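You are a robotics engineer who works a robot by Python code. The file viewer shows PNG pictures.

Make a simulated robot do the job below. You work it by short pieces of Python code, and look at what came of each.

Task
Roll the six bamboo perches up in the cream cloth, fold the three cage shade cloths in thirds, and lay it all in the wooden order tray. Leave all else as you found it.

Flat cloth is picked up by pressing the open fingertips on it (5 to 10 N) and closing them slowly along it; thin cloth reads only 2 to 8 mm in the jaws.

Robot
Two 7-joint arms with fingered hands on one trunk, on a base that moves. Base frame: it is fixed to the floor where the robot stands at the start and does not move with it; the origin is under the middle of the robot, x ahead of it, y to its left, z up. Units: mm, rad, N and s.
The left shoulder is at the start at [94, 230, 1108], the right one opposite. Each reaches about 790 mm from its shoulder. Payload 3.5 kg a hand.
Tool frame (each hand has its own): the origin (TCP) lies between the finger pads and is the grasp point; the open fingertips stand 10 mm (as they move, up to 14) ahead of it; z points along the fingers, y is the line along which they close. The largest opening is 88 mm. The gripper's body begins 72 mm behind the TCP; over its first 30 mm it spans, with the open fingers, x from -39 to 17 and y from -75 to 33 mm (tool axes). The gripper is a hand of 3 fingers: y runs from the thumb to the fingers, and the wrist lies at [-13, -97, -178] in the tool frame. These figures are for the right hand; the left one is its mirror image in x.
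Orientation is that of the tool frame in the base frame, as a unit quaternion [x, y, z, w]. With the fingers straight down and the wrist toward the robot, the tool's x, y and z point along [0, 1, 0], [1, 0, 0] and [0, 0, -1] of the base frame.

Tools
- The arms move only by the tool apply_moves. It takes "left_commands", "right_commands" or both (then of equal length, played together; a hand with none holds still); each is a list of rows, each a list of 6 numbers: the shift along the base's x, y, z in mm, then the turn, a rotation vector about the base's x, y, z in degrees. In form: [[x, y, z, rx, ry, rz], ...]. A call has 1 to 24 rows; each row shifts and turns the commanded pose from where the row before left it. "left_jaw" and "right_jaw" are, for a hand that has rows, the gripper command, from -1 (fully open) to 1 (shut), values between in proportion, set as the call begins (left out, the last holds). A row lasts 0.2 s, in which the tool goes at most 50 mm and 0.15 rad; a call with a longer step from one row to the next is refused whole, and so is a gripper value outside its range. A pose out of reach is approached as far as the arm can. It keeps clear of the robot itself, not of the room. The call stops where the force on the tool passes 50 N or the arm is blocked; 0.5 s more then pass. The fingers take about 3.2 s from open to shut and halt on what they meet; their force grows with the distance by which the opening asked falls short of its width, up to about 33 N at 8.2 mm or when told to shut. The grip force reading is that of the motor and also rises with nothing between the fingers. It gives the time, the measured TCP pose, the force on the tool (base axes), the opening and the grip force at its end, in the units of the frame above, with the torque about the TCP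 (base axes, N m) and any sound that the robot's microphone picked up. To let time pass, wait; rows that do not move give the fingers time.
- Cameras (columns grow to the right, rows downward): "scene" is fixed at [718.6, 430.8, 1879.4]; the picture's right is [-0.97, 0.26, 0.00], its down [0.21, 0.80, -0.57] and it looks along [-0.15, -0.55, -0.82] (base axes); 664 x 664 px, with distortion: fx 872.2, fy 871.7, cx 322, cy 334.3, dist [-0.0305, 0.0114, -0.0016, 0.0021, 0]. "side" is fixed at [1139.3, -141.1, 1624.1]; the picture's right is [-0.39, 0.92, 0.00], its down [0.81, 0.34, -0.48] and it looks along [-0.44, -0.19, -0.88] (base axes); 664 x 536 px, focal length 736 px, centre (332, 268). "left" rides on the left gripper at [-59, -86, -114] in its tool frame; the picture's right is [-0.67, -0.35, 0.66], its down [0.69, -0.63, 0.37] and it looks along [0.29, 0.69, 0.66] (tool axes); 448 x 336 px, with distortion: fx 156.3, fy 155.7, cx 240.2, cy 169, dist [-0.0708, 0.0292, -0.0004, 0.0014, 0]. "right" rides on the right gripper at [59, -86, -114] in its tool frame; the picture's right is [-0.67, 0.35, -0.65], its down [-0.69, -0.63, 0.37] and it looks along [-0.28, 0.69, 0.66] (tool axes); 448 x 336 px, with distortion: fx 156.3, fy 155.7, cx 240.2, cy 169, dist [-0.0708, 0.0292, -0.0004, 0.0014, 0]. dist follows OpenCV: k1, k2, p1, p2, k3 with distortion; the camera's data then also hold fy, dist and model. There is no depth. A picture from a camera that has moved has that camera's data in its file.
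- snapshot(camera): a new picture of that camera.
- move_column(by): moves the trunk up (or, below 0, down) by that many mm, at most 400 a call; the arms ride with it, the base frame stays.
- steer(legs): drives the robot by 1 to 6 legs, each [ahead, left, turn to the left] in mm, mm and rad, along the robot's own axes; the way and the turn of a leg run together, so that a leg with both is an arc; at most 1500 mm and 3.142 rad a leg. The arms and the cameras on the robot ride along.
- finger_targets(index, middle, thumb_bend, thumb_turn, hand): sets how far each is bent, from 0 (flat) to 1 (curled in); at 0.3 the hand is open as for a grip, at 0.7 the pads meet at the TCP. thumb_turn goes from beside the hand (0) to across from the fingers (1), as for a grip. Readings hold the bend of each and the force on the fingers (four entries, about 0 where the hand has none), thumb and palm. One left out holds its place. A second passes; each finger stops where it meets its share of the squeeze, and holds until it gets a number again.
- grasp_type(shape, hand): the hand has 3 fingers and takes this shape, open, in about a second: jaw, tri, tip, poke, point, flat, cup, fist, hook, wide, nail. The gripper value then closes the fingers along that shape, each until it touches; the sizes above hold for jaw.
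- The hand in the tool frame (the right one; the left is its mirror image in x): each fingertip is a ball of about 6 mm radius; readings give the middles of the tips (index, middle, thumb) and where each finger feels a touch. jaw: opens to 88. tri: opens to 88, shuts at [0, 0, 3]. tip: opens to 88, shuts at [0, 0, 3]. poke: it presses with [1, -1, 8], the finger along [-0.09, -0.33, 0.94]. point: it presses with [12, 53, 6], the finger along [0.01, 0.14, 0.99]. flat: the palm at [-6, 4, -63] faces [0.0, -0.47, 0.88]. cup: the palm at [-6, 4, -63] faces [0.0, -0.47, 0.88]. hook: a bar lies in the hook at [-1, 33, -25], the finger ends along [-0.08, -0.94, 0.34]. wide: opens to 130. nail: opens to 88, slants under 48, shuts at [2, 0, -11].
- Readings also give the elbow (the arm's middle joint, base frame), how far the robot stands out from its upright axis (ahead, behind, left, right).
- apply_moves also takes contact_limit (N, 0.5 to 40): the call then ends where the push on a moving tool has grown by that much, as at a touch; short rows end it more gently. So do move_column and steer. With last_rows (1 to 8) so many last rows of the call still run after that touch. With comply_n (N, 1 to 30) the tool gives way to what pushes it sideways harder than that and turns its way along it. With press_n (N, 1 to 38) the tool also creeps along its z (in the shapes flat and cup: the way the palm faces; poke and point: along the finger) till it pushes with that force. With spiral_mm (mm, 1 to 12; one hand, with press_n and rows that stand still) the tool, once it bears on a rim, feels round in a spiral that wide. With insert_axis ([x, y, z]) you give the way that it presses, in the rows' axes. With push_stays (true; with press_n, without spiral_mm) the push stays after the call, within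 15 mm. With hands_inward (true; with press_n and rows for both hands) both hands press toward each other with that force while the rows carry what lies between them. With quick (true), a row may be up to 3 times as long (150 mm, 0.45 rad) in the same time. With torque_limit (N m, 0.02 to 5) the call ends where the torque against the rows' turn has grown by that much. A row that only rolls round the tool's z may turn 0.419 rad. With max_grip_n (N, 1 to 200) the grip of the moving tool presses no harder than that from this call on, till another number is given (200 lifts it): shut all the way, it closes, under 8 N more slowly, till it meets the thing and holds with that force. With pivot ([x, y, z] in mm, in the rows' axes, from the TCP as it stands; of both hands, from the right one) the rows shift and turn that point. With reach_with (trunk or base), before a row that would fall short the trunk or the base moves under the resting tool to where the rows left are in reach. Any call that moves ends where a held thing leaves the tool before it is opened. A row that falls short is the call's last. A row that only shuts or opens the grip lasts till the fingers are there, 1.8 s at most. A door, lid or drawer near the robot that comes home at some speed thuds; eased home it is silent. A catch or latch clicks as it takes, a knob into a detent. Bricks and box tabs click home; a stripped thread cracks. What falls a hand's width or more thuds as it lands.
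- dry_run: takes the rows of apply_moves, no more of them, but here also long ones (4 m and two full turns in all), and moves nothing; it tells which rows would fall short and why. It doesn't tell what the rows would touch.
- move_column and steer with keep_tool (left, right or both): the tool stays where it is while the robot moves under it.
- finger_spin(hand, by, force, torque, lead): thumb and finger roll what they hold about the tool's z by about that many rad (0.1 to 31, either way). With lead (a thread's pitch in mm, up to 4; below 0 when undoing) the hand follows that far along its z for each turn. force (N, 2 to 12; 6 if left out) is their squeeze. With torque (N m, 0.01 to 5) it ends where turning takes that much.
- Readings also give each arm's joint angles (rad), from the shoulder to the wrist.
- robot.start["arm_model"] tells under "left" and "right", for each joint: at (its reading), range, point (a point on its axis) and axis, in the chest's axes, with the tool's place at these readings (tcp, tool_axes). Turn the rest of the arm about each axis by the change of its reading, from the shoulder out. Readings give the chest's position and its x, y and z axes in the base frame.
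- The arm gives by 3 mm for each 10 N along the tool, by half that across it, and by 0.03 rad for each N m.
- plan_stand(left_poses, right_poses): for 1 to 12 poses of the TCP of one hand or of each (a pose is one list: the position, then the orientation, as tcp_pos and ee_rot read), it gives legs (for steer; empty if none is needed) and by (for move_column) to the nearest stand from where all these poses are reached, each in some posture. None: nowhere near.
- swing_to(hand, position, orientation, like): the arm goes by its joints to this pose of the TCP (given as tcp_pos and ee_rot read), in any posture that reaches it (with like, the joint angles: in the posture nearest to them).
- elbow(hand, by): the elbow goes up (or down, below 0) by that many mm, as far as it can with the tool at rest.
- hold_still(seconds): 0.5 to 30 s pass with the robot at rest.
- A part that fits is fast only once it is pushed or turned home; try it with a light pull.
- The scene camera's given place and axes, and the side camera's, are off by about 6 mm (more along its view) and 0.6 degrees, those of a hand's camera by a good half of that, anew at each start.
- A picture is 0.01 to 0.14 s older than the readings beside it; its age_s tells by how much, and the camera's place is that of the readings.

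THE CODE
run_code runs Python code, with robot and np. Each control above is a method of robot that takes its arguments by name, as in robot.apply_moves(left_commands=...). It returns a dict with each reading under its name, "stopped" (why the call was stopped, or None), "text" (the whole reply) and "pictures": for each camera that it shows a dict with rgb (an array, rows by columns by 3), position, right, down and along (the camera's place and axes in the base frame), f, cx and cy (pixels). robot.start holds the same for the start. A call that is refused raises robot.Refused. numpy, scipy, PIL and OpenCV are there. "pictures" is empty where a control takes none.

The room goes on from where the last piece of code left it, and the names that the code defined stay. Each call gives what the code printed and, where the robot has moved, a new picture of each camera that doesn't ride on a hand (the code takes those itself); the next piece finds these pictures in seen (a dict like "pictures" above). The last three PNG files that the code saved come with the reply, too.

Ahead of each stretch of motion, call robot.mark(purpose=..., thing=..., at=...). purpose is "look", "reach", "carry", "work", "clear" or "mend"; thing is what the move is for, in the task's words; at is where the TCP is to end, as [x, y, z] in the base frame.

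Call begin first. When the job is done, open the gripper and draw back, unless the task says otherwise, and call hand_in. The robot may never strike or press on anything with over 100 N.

Request:
begin()

```text
The code runs in /workdir/runs/start0.
clock: 0.0
left_tcp_pos: [499.3, -9.4, 1132.6]
left_ee_rot: [0.708, 0.706, 0.001, -0.001]
left_force: [0.0, 0.0, 0.0]
left_torque: [0.0, 0.0, 0.0]
left_gripper_width: 87.6
left_grip_force: 0.1
left_shape: jaw
left_bend: [0.3, 0.3, 0.3, 0.97]
left_finger forces: [0.0, 0.1, 0.1, 0.0, 0.0, 0.0]
left_fingertips: [[-4.5, 49.0, 1.4], [8.8, 50.7, 3.3], [0.3, -50.5, 0.8]]
left_joint angles: [2.457, 0.801, -1.552, 1.7, -2.014, 1.689, -2.229]
left_elbow: [318.0, 280.0, 1306.0]
right_tcp_pos: [270.8, -300.8, 689.3]
right_ee_rot: [0.706, 0.708, 0.0, 0.0]
right_force: [0.0, 0.0, 0.0]
right_torque: [0.0, 0.0, 0.0]
right_gripper_width: 87.6
right_grip_force: 0.1
right_shape: jaw
right_bend: [0.3, 0.3, 0.3, 0.97]
right_finger forces: [0.1, 0.0, 0.0, 0.0, 0.2, 0.0]
right_fingertips: [[5.8, 49.3, 0.9], [-9.2, 50.9, 2.6], [0.0, -49.7, 1.2]]
right_joint angles: [-0.49, 0.878, -0.194, 2.468, 0.391, -1.114, 1.08]
right_elbow: [-66.0, -463.0, 926.0]
trunk travel left (down, up): [-166.0, 288.0]
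robot x, y, heading: [-0.7, -1.3, -0.001]
stands out: [560.0, 230.0, 340.0, 540.0]
chest position: [38.1, -1.2, 1085.3]
chest axes: [[0.9756, 0.0002, -0.2195], [0.0, 1.0, 0.0011], [0.2195, -0.0011, 0.9756]]
at 0 s; pictures: scene, side
```

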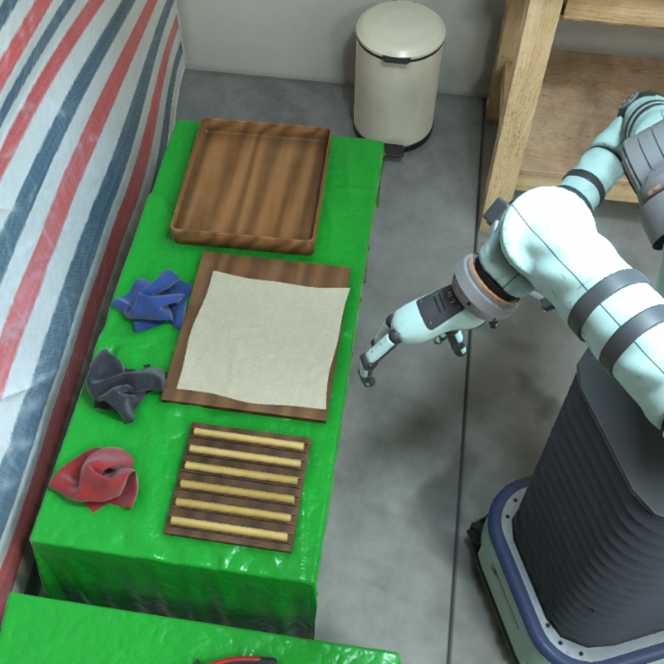

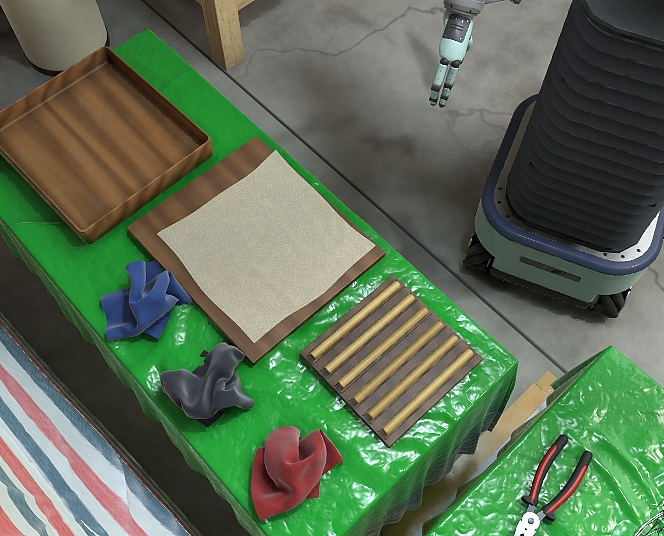

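```python
import cv2, json
from PIL import Image
st=robot.start
print(st.keys())
for k,v in st['pictures'].items():
    print(k,{a:(b if a!='rgb' else b.shape) for a,b in v.items()})
print(st['arm_model'])
for c in ['scene','side']:
    im=Image.fromarray(st['pictures'][c]['rgb']); im.save(f'{c}0.png')
im=Image.fromarray(st['pictures']['scene']['rgb']).crop((0,90,420,630)).resize((1260,1620),Image.LANCZOS); im.save('a.png')
im=Image.fromarray(st['pictures']['side']['rgb']).resize((1660,1340),Image.LANCZOS); im.save('b.png')
```

```text
dict_keys(['stopped', 'text', 'clock', 'left_tcp_pos', 'left_ee_rot', 'left_force', 'left_torque', 'left_gripper_width', 'left_grip_force', 'left_shape', 'left_bend', 'left_finger forces', 'left_fingertips', 'left_joint angles', 'left_elbow', 'right_tcp_pos', 'right_ee_rot', 'right_force', 'right_torque', 'right_gripper_width', 'right_grip_force', 'right_shape', 'right_bend', 'right_finger forces', 'right_fingertips', 'right_joint angles', 'right_elbow', 'trunk travel left (down, up)', 'robot x, y, heading', 'stands out', 'chest position', 'chest axes', 'pictures', 'arm_model'])
scene {'position': array([ 718.6,  430.8, 1879.4]), 'right': array([-0.9661,  0.2583,  0.    ]), 'down': array([ 0.213 ,  0.7967, -0.5655]), 'along': array([-0.1461, -0.5463, -0.8247]), 'f': 872.2, 'cx': 322.0, 'cy': 334.3, 'fy': 871.7, 'dist': array([-0.0305,  0.0114, -0.0016,  0.0021,  0.    ]), 'model': 'radial', 'age_s': 0.043, 'rgb': (664, 664, 3)}
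right {'position': array([ 185.8, -242.9,  803.1]), 'right': array([ 0.3494, -0.6688,  0.6562]), 'down': array([-0.6283, -0.6867, -0.3655]), 'along': array([ 0.6951, -0.2847, -0.6601]), 'f': 156.3, 'cx': 240.2, 'cy': 169.0, 'fy': 155.7, 'dist': array([-0.0708,  0.0292, -0.0004,  0.0014,  0.    ]), 'model': 'radial', 'age_s': 0.033, 'rgb': (336, 448, 3)}
left {'position': array([ 413.4,  -68.7, 1245.9]), 'right': array([-0.349 , -0.6695, -0.6558]), 'down': array([-0.6281,  0.6865, -0.3665]), 'along': array([ 0.6955,  0.284 , -0.66  ]), 'f': 156.3, 'cx': 240.2, 'cy': 169.0, 'fy': 155.7, 'dist': array([-0.0708,  0.0292, -0.0004,  0.0014,  0.    ]), 'model': 'radial', 'age_s': 0.028, 'rgb': (336, 448, 3)}
side {'position': array([1139.3, -141.1, 1624.1]), 'right': array([-0.3915,  0.9202,  0.    ]), 'down': array([ 0.8069,  0.3433, -0.4807]), 'along': array([-0.4424, -0.1882, -0.8769]), 'f': 736.3, 'cx': 332.0, 'cy': 268.0, 'age_s': 0.013, 'rgb': (536, 664, 3)}
{'left': {'at': [2.45742, 0.80076, -1.55125, 1.70065, -2.01376, 1.69018, -2.22966], 'range': [[-1.15192, 2.96706], [-0.40143, 2.56563], [-2.56563, 2.56563], [0.03491, 2.51327], [-2.86234, 2.86234], [-2.86234, 2.86234], [-3.00197, 3.00197]], 'point': [[37.3, 174.2, 0.6], [49.8, 231.2, 34.3], [99.8, 254.5, 105.9], [224.6, 281.5, 276.1], [261.0, 196.0, 299.7], [302.6, 6.1, 300.9], [344.6, 6.0, 265.4]], 'axis': [[0.0004, -0.9557, -0.2945], [-0.7764, -0.1859, 0.6022], [-0.5526, -0.2585, -0.7923], [0.7822, 0.1674, -0.6002], [-0.2138, 0.9769, -0.0061], [0.0607, 0.5306, 0.8454], [-0.7638, 0.0016, 0.6454]], 'slides': [False, False, False, False, False, False, False], 'tcp': [436.5, -6.9, 149.0], 'tool_axes': [[0.0015, 1.0, -0.0007], [0.9751, -0.0013, 0.2216], [0.2216, -0.001, -0.9751]]}, 'right': {'at': [-0.48974, 0.87825, -0.19408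, 2.46772, 0.39113, -1.11387, 1.07966], 'range': [[-1.15192, 2.96706], [-0.40143, 2.56563], [-2.56563, 2.56563], [0.03491, 2.51327], [-2.86234, 2.86234], [-2.86234, 2.86234], [-3.00197, 3.00197]], 'point': [[37.2, -171.8, 1.0], [27.9, -238.5, 3.3], [-7.6, -305.4, -45.9], [-66.8, -461.9, -177.4], [19.3, -423.1, -194.1], [178.1, -311.9, -181.2], [220.1, -311.9, -216.7]], 'axis': [[-0.0009, -0.955, 0.2966], [-0.8834, 0.1397, 0.4472], [-0.3929, -0.741, -0.5446], [0.4209, -0.6714, 0.6099], [0.8172, 0.5725, 0.0664], [0.8757, -0.4065, 0.2607], [0.7634, -0.0001, -0.6459]], 'slides': [False, False, False, False, False, False, False], 'tcp': [311.9, -299.3, -333.2], 'tool_axes': [[-0.0016, 1.0, -0.0021], [0.9753, 0.0021, 0.221], [0.221, -0.0017, -0.9753]]}}
at 0 s; pictures: side0.png, a.png, b.png
```

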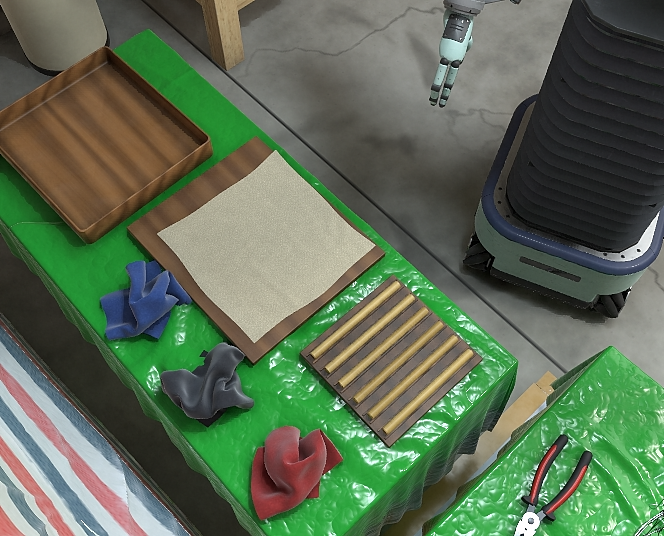

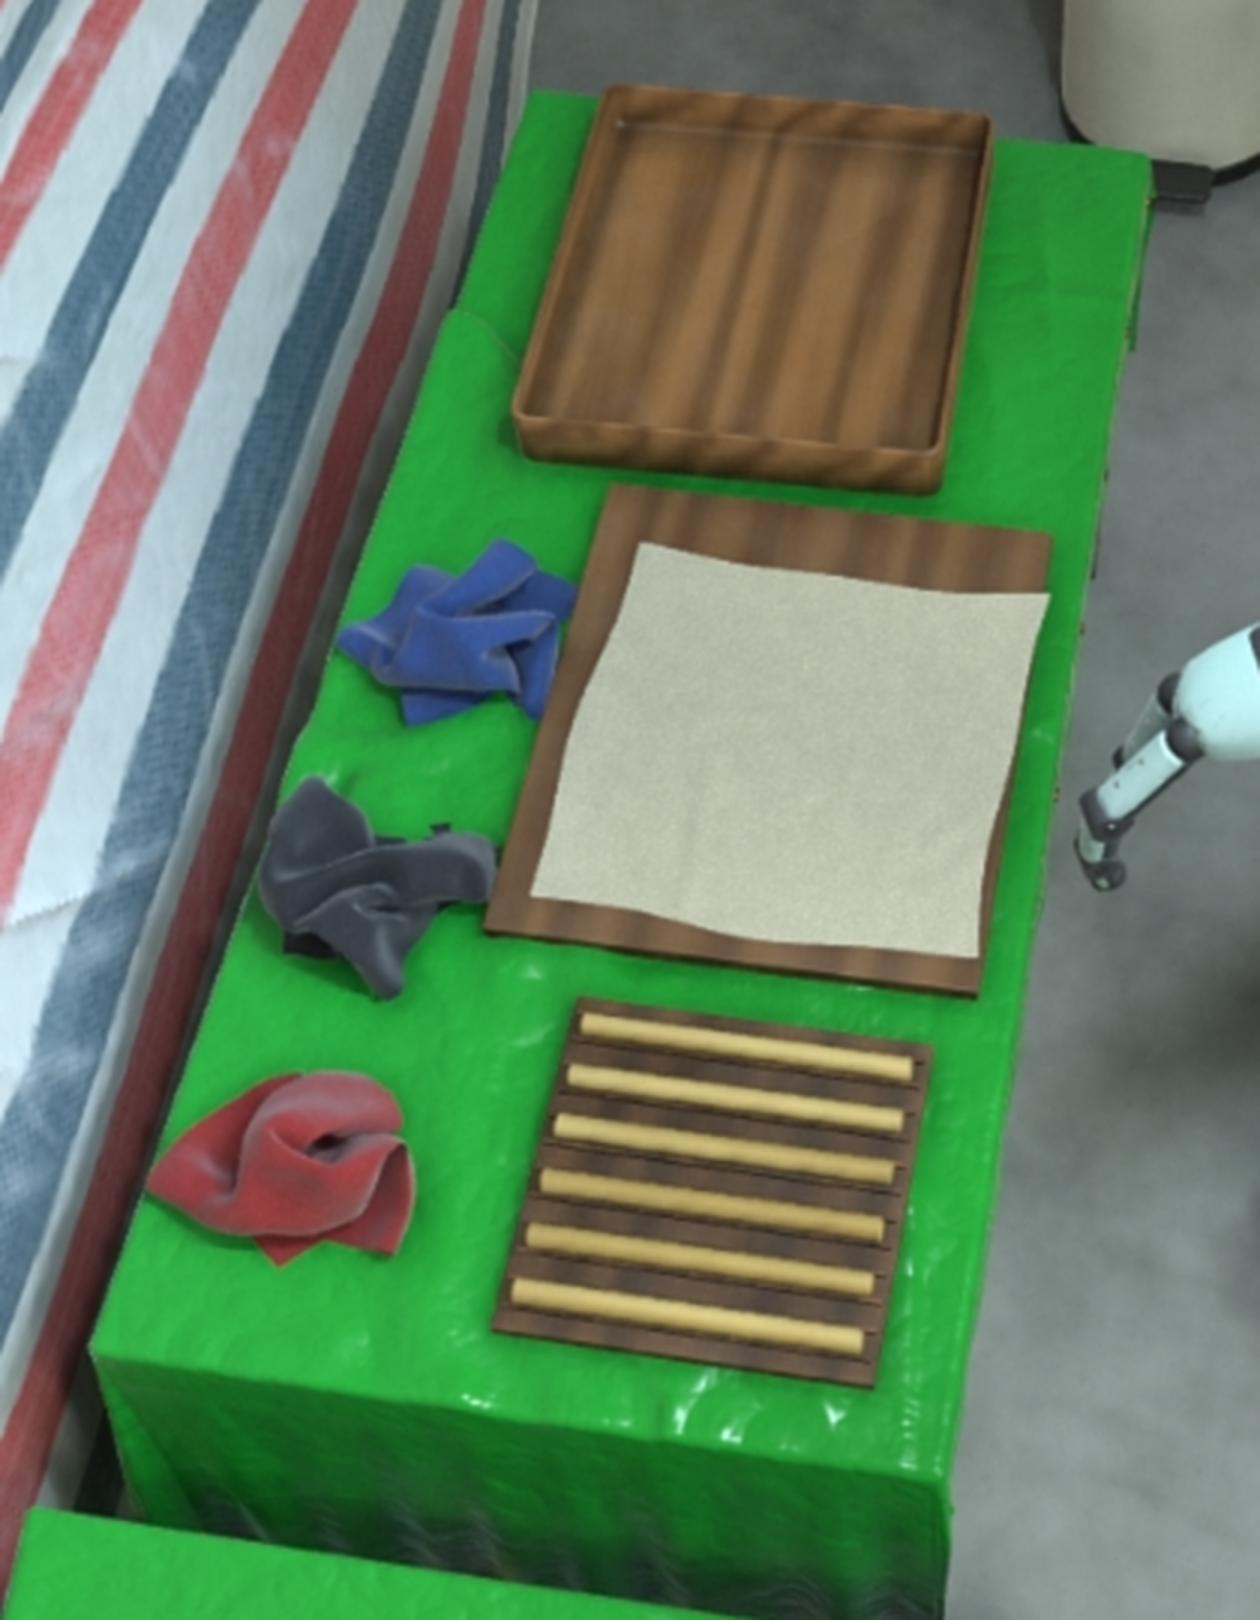

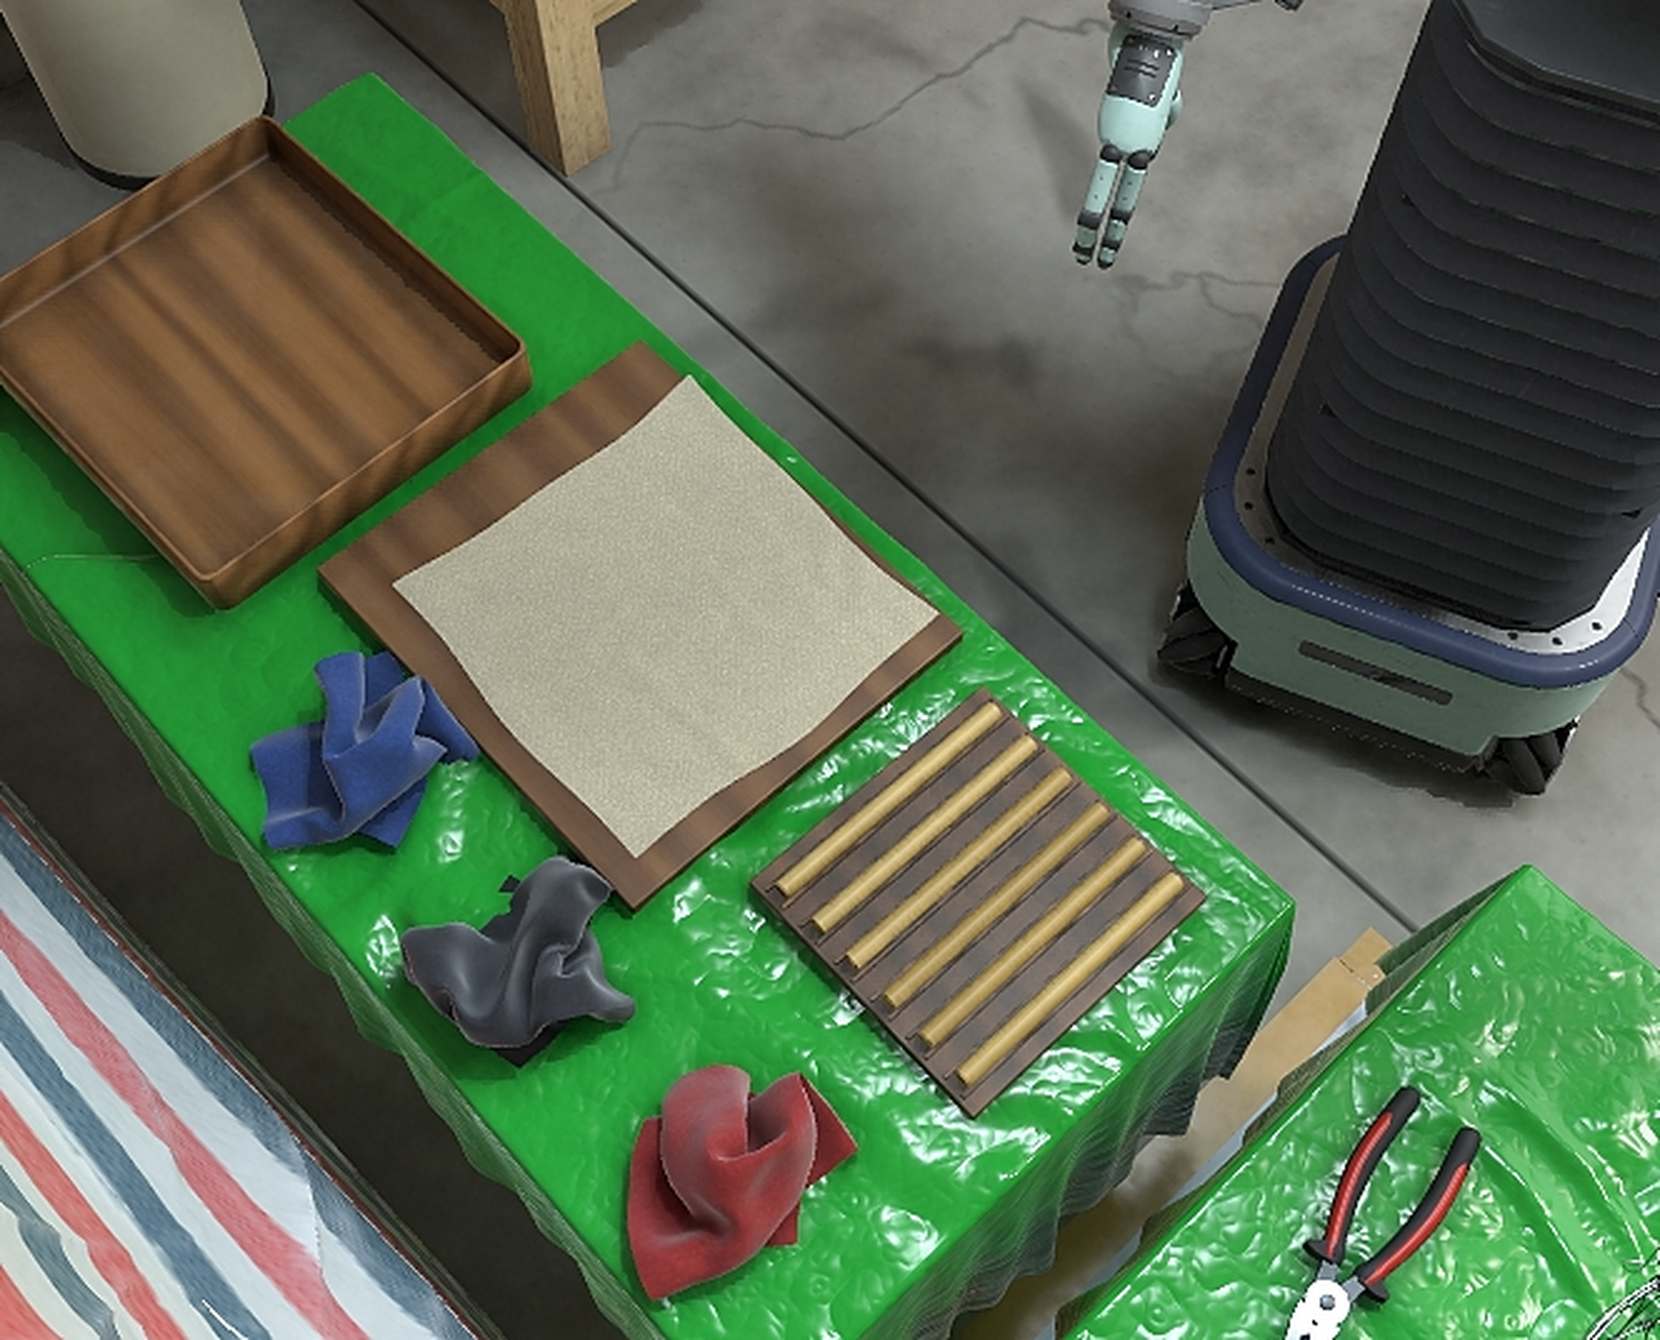

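```python
def Kd(c):
    K=np.array([[c['f'],0,c['cx']],[0,c.get('fy',c['f']),c['cy']],[0,0,1.]])
    return K,np.array(c.get('dist',np.zeros(5)),float)
def Rm(c):
    R=np.array([c['right'],c['down'],c['along']],float)
    u,s,vt=np.linalg.svd(R); return u@vt
def ray(c,uv):
    K,d=Kd(c); p=cv2.undistortPoints(np.array([[uv]],float),K,d)[0,0]
    v=Rm(c).T@np.array([p[0],p[1],1.]); return np.array(c['position'],float),v/np.linalg.norm(v)
def onz(c,uv,z):
    o,v=ray(c,uv); return o+v*(z-o[2])/v[2]
def proj(c,P):
    P=np.atleast_2d(np.array(P,float)); K,d=Kd(c)
    Q=(Rm(c)@(P-np.array(c['position'])).T).T
    return cv2.projectPoints(Q.reshape(-1,1,3),np.zeros(3),np.zeros(3),K,d)[0][:,0]
def tri(*obs):
    A=np.zeros((3,3));b=np.zeros(3);rs=[]
    for c,uv in obs:
        o,v=ray(c,uv); M=np.eye(3)-np.outer(v,v); A+=M;b+=M@o; rs.append((o,M))
    p=np.linalg.solve(A,b); return p,[float(np.linalg.norm(M@(p-o))) for o,M in rs]
np.set_printoptions(precision=1,suppress=True,linewidth=160)
S0=st['pictures']['scene'];D0=st['pictures']['side']
A=lambda u,v:((u+.5)/3-.5,(v+.5)/3-.5+90)
B=lambda u,v:((u+.5)/2.5-.5,(v+.5)/2.5-.5)
pairs={'cl1':((641,542),(393,583)),'cl2':((1049,594),(690,375)),'cl3':((978,956),(939,613)),'cl4':((531,895),(636,857)),
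'bd1':((609,485),(318,569)),'bd2':((1051,535),(642,340)),'bd3':((977,991),(962,633)),'bd4':((486,930),(635,906)),
'rk1':((579,997),(751,881)),'rk2':((934,1046),(983,687)),'rk3':((873,1383),(1204,899)),'rk4':((493,1327),(976,1113)),
'p1a':((583,1021),(783,888)),'p1b':((912,1068),(997,708)),'p6a':((514,1289),(964,1076)),'p6b':((863,1340),(1178,879)),
'tr2':((990,117),(265,117)),'tr3':((942,449),(524,350)),'tr4':((514,413),(207,580)),
'tb2':((1148,157),(372,72)),'tb3':((948,1478),(1294,905)),'red':((148,1184),(652,1299)),'red2':((396,1254),(858,1150)),'blue':((338,640),(268,848)),'blue2':((407,724),(396,847))}
W={}
for k,(a,b) in pairs.items():
    p,e=tri((S0,A(*a)),(D0,B(*b)));W[k]=p;print(k,p,np.round(e,1))
for k in ['left','right']:
    Image.fromarray(st['pictures'][k]['rgb']).resize((896,672),Image.LANCZOS).save(k+'.png')
```

```text
cl1 [ 643.4 -682.   520.4] [6.8 6.8]
cl2 [ 393.3 -571.   516.8] [5.2 5.2]
cl3 [ 507.4 -325.1  506.5] [5.2 5.2]
cl4 [ 759.5 -438.2  507.1] [7.2 7.2]
bd1 [ 655.1 -734.8  522.5] [7.1 7.1]
bd2 [ 378.6 -617.8  518. ] [5.5 5.5]
bd3 [ 513.3 -305.1  501.1] [5.4 5.4]
bd4 [ 789.7 -424.4  502.5] [8.1 8.1]
rk1 [ 743.7 -363.2  502.3] [7.1 7.1]
rk2 [ 547.4 -276.3  500.1] [5.4 5.4]
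rk3 [631.3 -88.2 486.9] [4.9 4.9]
rk4 [ 827.  -173.7  493.3] [7.8 7.8]
p1a [ 744.  -340.   513.7] [7. 7.]
p1b [ 564.6 -260.4  510.7] [5.6 5.6]
p6a [ 811.2 -188.4  503.8] [7.7 7.7]
p6b [ 631.4 -108.5  501.5] [5.2 5.2]
tr2 [ 327.3 -965.8  566.3] [4.2 4.2]
tr3 [ 436.8 -684.9  543.9] [3. 3.]
tr4 [ 707.6 -780.1  559.7] [5.9 5.9]
tb2 [ 208.1 -951.   513.2] [5.3 5.3]
tb3 [603.7 -31.  469.4] [4.6 4.6]
red [1005.7 -309.4  495.9] [8.1 8.1]
red2 [ 874.6 -233.1  487.6] [6.9 6.9]
blue [ 849.3 -660.5  511.5] [7.5 7.5]
blue2 [ 815.  -585.5  507.3] [7.7 7.7]
at 0 s; pictures: left.png, right.png
```

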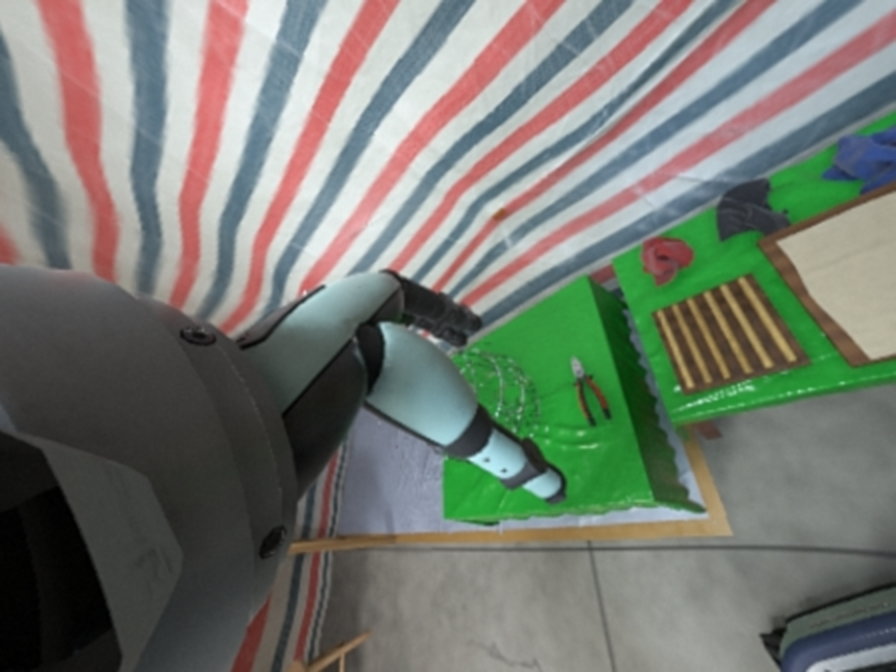

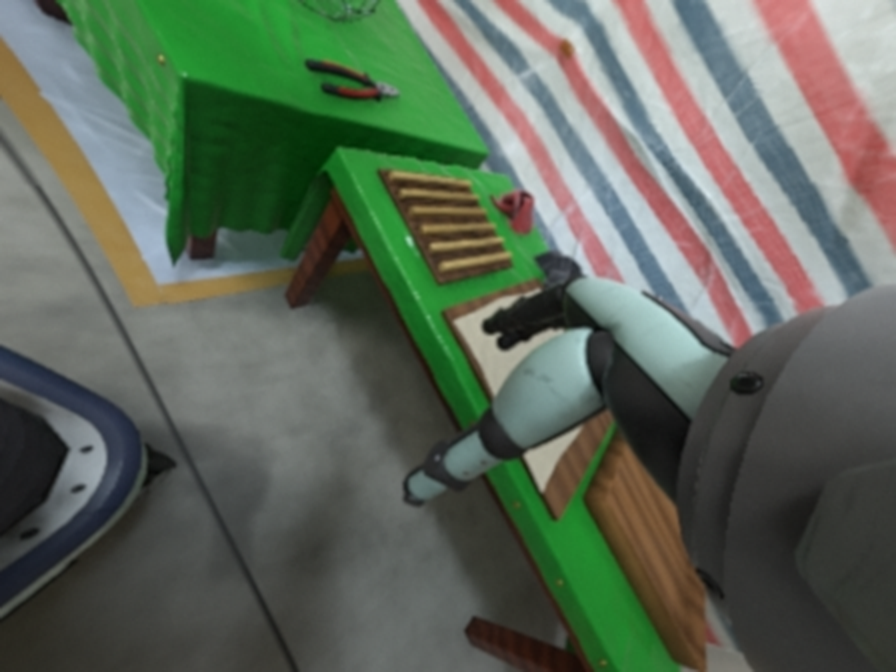

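```python
from scipy.spatial.transform import Rotation as Rot
def tips(r,h):
    R=Rot.from_quat(r[h+'_ee_rot']); return np.array(r[h+'_tcp_pos'])+R.apply(np.array(r[h+'_fingertips']))
def crop(c,box,s,pts=None,name='a.png'):
    from PIL import ImageDraw
    im=Image.fromarray(c['rgb']).crop(box); im=im.resize((int(im.width*s),int(im.height*s)),Image.BICUBIC)
    d=ImageDraw.Draw(im)
    if pts is not None:
        for u,v in pts:
            x=(u+.5-box[0])*s;y=(v+.5-box[1])*s; d.ellipse((x-3,y-3,x+3,y+3),outline=(255,0,255))
    if name: im.save(name)
    return im
for h in ['left','right']:
    print(h,tips(st,h)); print(proj(S0,tips(st,h)),proj(D0,tips(st,h)))
crop(S0,(340,300,480,400),8,np.vstack([proj(S0,tips(st,h)) for h in ['left','right']]),'a.png')
crop(D0,(400,20,500,120),8,np.vstack([proj(D0,tips(st,h)) for h in ['left','right']]),'b.png')
L0=st['pictures']['left'];R0=st['pictures']['right']
i1=crop(L0,(300,50,448,220),6,proj(L0,list(W.values())),None);i2=crop(R0,(150,60,370,336),4,proj(R0,list(W.values())),None)
im=Image.new('RGB',(i1.width+i2.width,max(i1.height,i2.height)));im.paste(i1,(0,0));im.paste(i2,(i1.width,0));im.save('c.png')
```

```text
left [[ 548.3  -14.  1131.2]
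 [ 550.    -0.7 1129.3]
 [ 448.8   -9.  1131.8]]
[[370.9 366.2]
 [373.  378.4]
 [465.1 348.8]] [[714.9  52.2]
 [728.6  59.2]
 [737.1 -16.4]]
right [[ 320.1 -294.9  688.4]
 [ 321.7 -309.9  686.7]
 [ 221.1 -300.9  688.1]]
[[441.9 340.6]
 [437.9 334.2]
 [496.8 325.1]] [[440.9 107.6]
 [431.8 106.3]
 [456.4  65.4]]
at 0 s; pictures: a.png, b.png, c.png
```

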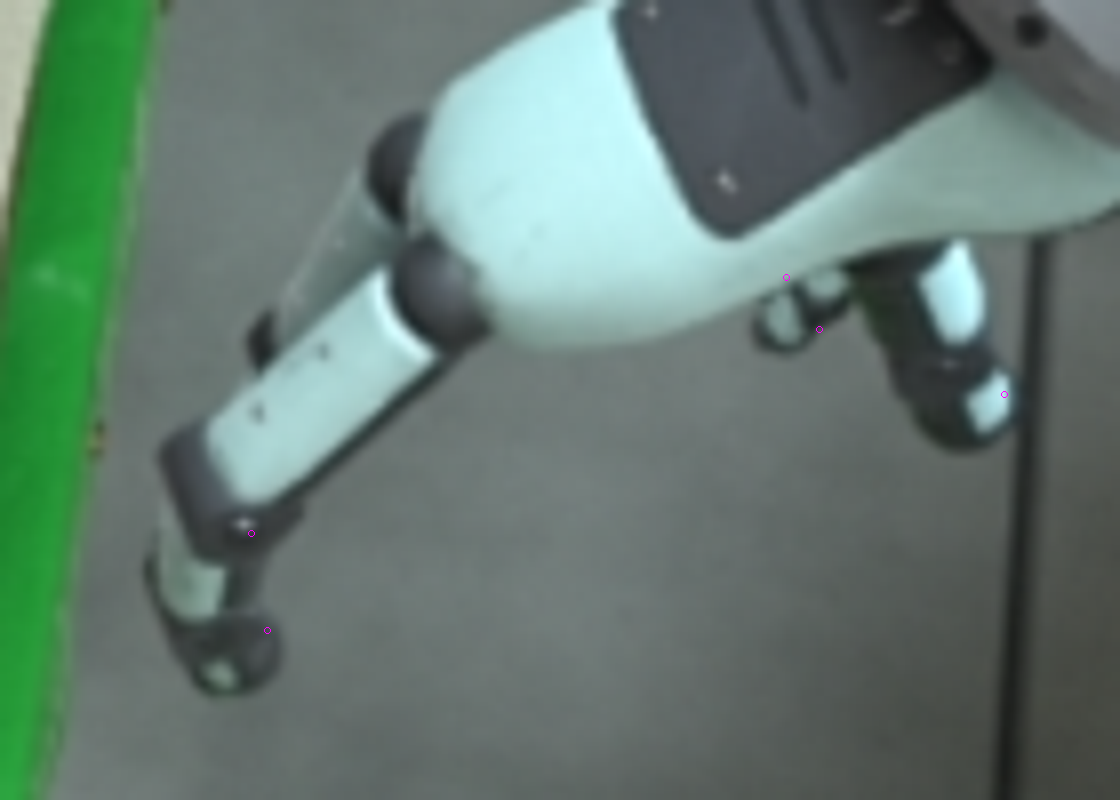

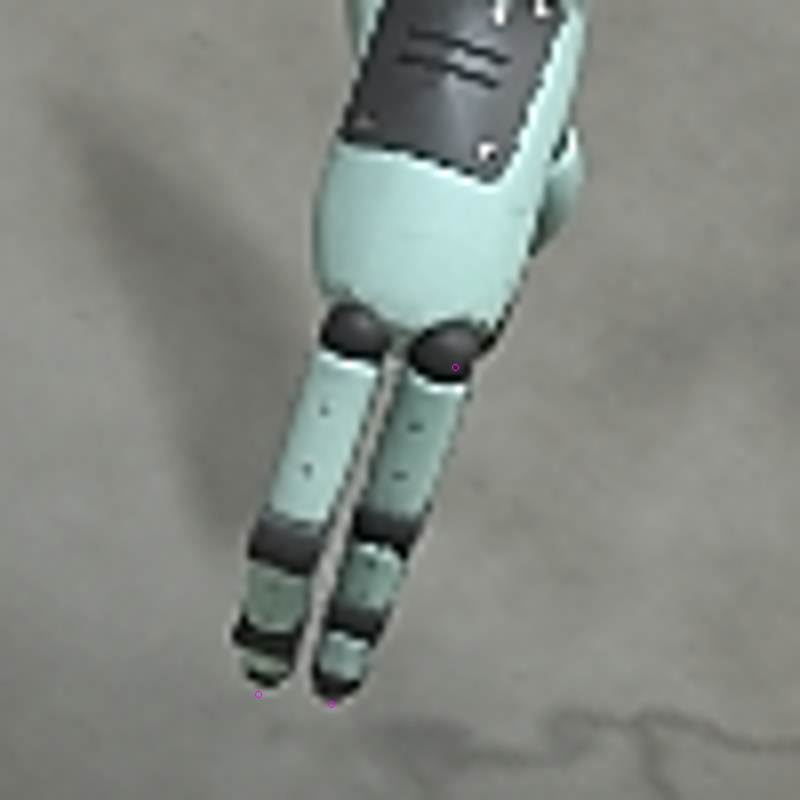

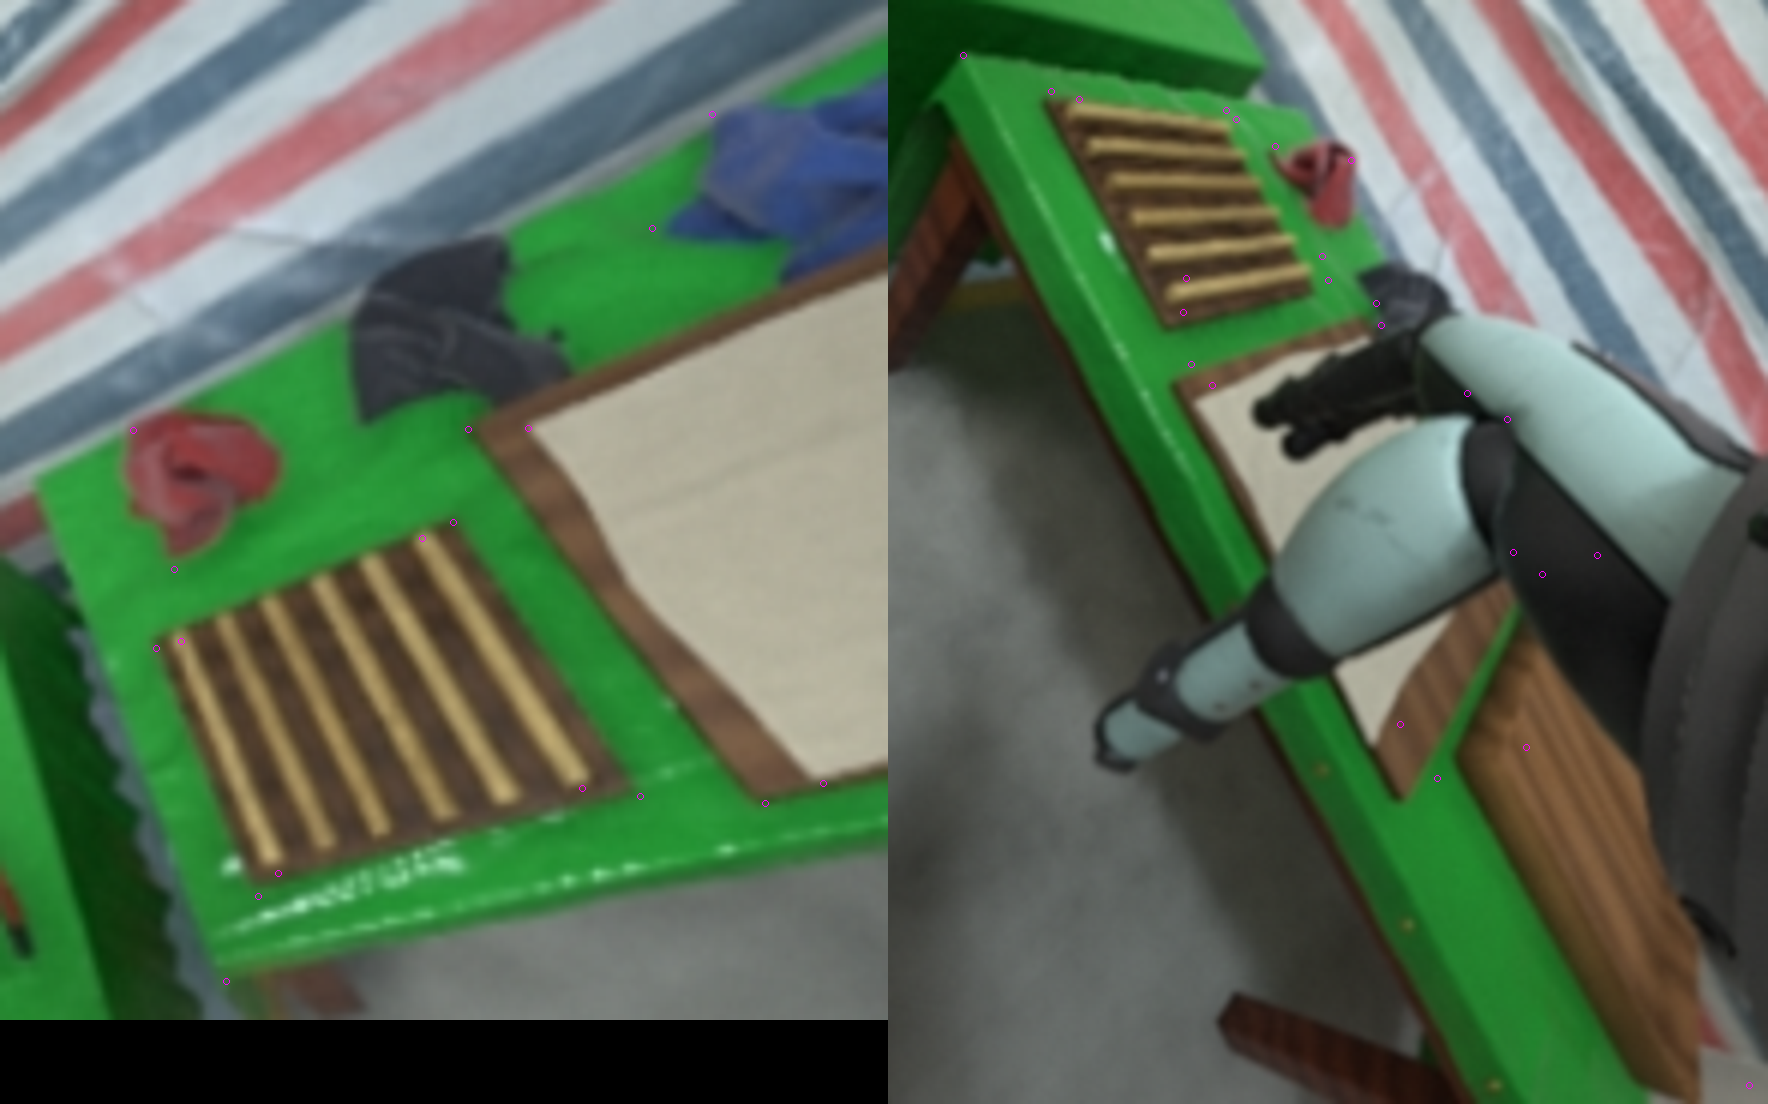

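```python
from scipy.optimize import least_squares
def cc(box,s,ox=0): return lambda u,v:((u-ox)/s-.5+box[0],v/s-.5+box[1])
Lc=cc((300,50),6);Rc=cc((150,60),4,888);Sa=cc((340,300),8);Da=cc((400,20),8)
cams={'S':S0,'D':D0,'L0':L0,'R0':R0}
obs=[]
for k,(a,b) in pairs.items():
    s=1.5 if k in('tr2','tr3','tr4','tb2','tb3','red','blue','blue2') or k[0]=='p' else .6
    obs+= [('S',k,A(*a),s),('D',k,B(*b),s)]
for k,p in {'bd4':(473,426),'cl4':(530,427),'bd3':(762,797),'cl3':(815,780),'rk1':(456,520),'rk2':(634,790),'rk3':(254,885),'rk4':(157,641),'red2':(172,558)}.items(): obs.append(('L0',k,Lc(*p),.7))
for k,p in {'rk3':(1044,100),'rk2':(1168,328),'bd3':(1173,382),'cl3':(1195,401),'bd2':(1401,801),'cl2':(1374,746),'rk1':(1316,294)}.items(): obs.append(('R0',k,Rc(*p),.8))
fixed={'Lm':tips(st,'left')[1],'Lt':tips(st,'left')[2],'Ri':tips(st,'right')[0],'Rm':tips(st,'right')[1]}
obs+=[('S','Lm',Sa(232,660),1.5),('S','Lt',Sa(960,412),1.5),('S','Ri',Sa(785,325),1.5),('D','Ri',Da(338,675),1),('D','Rm',Da(268,662),1)]
planes=[['cl1','cl2','cl3','cl4'],['bd1','bd2','bd3','bd4'],['rk1','rk2','rk3','rk4'],['p1a','p1b','p6a','p6b'],['tr2','tr3','tr4'],['tb2','tb3']]
def adj(c,x):
    c=dict(c);R=Rot.from_rotvec(x[3:]).as_matrix()
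    M=Rm(c)@R.T
    c['right'],c['down'],c['along']=M;c['position']=np.array(c['position'])+x[:3];return c
zfix={}
def BA():
    cn=list(cams);pn=list(W)
    def f(x):
        C={k:adj(cams[k],x[6*i:6*i+6]) for i,k in enumerate(cn)}
        P=dict(zip(pn,x[6*len(cn):].reshape(-1,3)));P.update(fixed)
        r=[]
        for i,k in enumerate(cn):
            s=1 if k in'SD' else .55
            r+=list(x[6*i:6*i+3]/(5*s))+list(x[6*i+3:6*i+6]/(.008*s))
        for c,k,uv,s in obs: r+=list((proj(C[c],P[k])[0]-uv)/s)
        for pl in planes:
            z=np.array([P[k][2] for k in pl]); r+=list((z-z.mean())/(.7 if pl[0][0]!='t' else 3))
        for k,z in zfix.items(): r.append((P[k][2]-z)/.5)
        return np.array(r)
    x0=np.r_[np.zeros(6*len(cn)),np.array([W[k] for k in pn]).ravel()]
    s=least_squares(f,x0,loss='soft_l1',x_scale='jac');x=s.x
    print('cost',s.cost,len(s.fun))
    X={k:x[6*i:6*i+6] for i,k in enumerate(cn)}
    for k in cn: print(k,X[k][:3],np.degrees(X[k][3:]).round(2).tolist())
    W.update(dict(zip(pn,x[6*len(cn):].reshape(-1,3))))
    return X
X=BA()
for k in W: print(k,W[k])
SC=adj(S0,X['S']);DC=adj(D0,X['D'])
for a,b in [('bd2','bd1'),('bd3','bd4'),('bd2','bd3'),('bd1','bd4'),('rk2','rk1'),('rk2','rk3'),('p1b','p1a'),('p6b','p6a'),('tb2','tb3'),('cl2','cl1'),('cl2','cl3'),('tr3','tr4'),('tr2','tr3')]:
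    d=W[b]-W[a];print(a,b,np.linalg.norm(d).round(1),np.degrees(np.arctan2(d[1],d[0])).round(1))
```

```text
cost 16.49020234304892 187
S [-4.  -8.1 -0.4] [0.25, -0.1, -0.46]
D [ 0.7 -0.8  2.3] [0.41, -0.28, 0.37]
L0 [-3.3  1.4  0.5] [0.15, 0.6, 0.1]
R0 [-1.9 -0.4  2.8] [0.01, -0.02, -0.12]
cl1 [ 635.3 -697.8  488.6]
cl2 [ 381.7 -582.1  488.6]
cl3 [ 501.7 -328.   488.7]
cl4 [ 756.1 -443.3  488.6]
bd1 [ 645.6 -755.8  484.3]
bd2 [ 364.6 -632.3  484.3]
bd3 [ 507.5 -307.9  484.1]
bd4 [ 786.7 -429.5  484.2]
rk1 [ 740.1 -367.5  483.4]
rk2 [ 542.3 -278.6  483.4]
rk3 [629.7 -87.  482.7]
rk4 [ 825.3 -173.8  483.3]
p1a [ 740.5 -343.8  495.6]
p1b [ 559.9 -262.3  495.6]
p6a [ 809.8 -188.3  495.6]
p6b [ 629.6 -107.4  495.5]
tr2 [  304.3 -1001.1   518. ]
tr3 [ 426.  -697.8  517.1]
tr4 [ 698.6 -805.2  518.3]
tb2 [ 182.1 -984.6  464.2]
tb3 [602.1 -29.5 463.9]
red [1005.4 -310.2  487.2]
red2 [ 873.7 -233.2  479.5]
blue [ 846.  -675.3  480.8]
blue2 [ 811.4 -596.6  480.6]
bd2 bd1 306.9 -23.7
bd3 bd4 304.5 -23.5
bd2 bd3 354.5 66.2
bd1 bd4 355.5 66.6
rk2 rk1 216.8 -24.2
rk2 rk3 210.7 65.5
p1b p1a 198.2 -24.3
p6b p6a 197.5 -24.2
tb2 tb3 1043.4 66.3
cl2 cl1 278.8 -24.5
cl2 cl3 281.0 64.7
tr3 tr4 293.0 -21.5
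tr2 tr3 326.9 68.1
at 0 s; pictures: none, as the robot has not moved
```

```python
from PIL import ImageDraw
TH=np.radians(-23.6)
RT=Rot.from_rotvec([0,0,TH])
def T2B(p): return RT.apply(np.array(p,float))
def B2T(p): return RT.inv().apply(np.array(p,float))
def cam(name,pics=None):
    c=(pics or seen)[name]
    if name=='scene': return adj(c,X['S'])
    if name=='side': return adj(c,X['D'])
    return c
def ortho(c,z,ur=(530,1080),vr=(-860,260),s=1.5,grid=50,name=None,pts=None):
    # picture: up = +u (away from robot), left = +v
    Wd=int((vr[1]-vr[0])*s);H=int((ur[1]-ur[0])*s)
    vv,uu=np.meshgrid(vr[1]-(np.arange(Wd)+.5)/s,ur[1]-(np.arange(H)+.5)/s)
    P=T2B(np.c_[uu.ravel(),vv.ravel(),np.full(uu.size,z)])
    Q=(Rm(c)@(P-np.array(c['position'])).T).T;K,d=Kd(c)
    x=Q[:,0]/Q[:,2];y=Q[:,1]/Q[:,2];r2=x*x+y*y;k=1+d[0]*r2+d[1]*r2**2
    xd=x*k+2*d[2]*x*y+d[3]*(r2+2*x*x);yd=y*k+d[2]*(r2+2*y*y)+2*d[3]*x*y
    mx=(K[0,0]*xd+K[0,2]);my=(K[1,1]*yd+K[1,2]);mx[Q[:,2]<=0]=-10
    im=Image.fromarray(cv2.remap(c['rgb'],mx.reshape(H,Wd).astype('f4'),my.reshape(H,Wd).astype('f4'),cv2.INTER_CUBIC))
    dr=ImageDraw.Draw(im,'RGBA')
    if grid:
        for u in range(int(np.ceil(ur[0]/grid)*grid),int(ur[1]),grid):
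            y=(ur[1]-u)*s;dr.line((0,y,Wd,y),fill=(255,255,255,60));dr.text((2,y-11),str(u),fill=(255,255,0,255))
        for v in range(int(np.ceil(vr[0]/grid)*grid),int(vr[1]),grid):
            x=(vr[1]-v)*s;dr.line((x,0,x,H),fill=(255,255,255,60));dr.text((x+2,2),str(v),fill=(255,255,0,255))
    if pts is not None:
        for p in pts:
            x=(vr[1]-p[1])*s;y=(ur[1]-p[0])*s;dr.ellipse((x-3,y-3,x+3,y+3),outline=(255,0,255,255))
    if name: im.save(name)
    return im
for k in W: print(k,B2T(W[k]))
ortho(SC,484,name='a.png');ortho(DC,484,name='b.png')
```

```text
cl1 [ 861.6 -385.1  488.6]
cl2 [ 582.8 -380.6  488.6]
cl3 [591.  -99.8 488.7]
cl4 [ 870.4 -103.5  488.6]
bd1 [ 894.2 -434.1  484.3]
bd2 [ 587.3 -433.5  484.3]
bd3 [588.3 -79.  484.1]
bd4 [892.8 -78.6 484.2]
rk1 [825.3 -40.5 483.4]
rk2 [608.5 -38.2 483.4]
rk3 [611.9 172.4 482.7]
rk4 [825.9 171.1 483.3]
p1a [816.2 -18.6 495.6]
p1b [618.  -16.2 495.6]
p6a [817.5 151.6 495.6]
p6b [620.  153.6 495.5]
tr2 [ 679.6 -795.6  518. ]
tr3 [ 669.8 -468.9  517.1]
tr4 [ 962.5 -458.1  518.3]
tb2 [ 561.  -829.4  464.2]
tb3 [563.5 214.  463.9]
red [1045.5  118.3  487.2]
red2 [894.  136.1 479.5]
blue [1045.6 -280.1  480.8]
blue2 [ 982.4 -221.9  480.6]
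at 0 s; pictures: a.png, b.png
```

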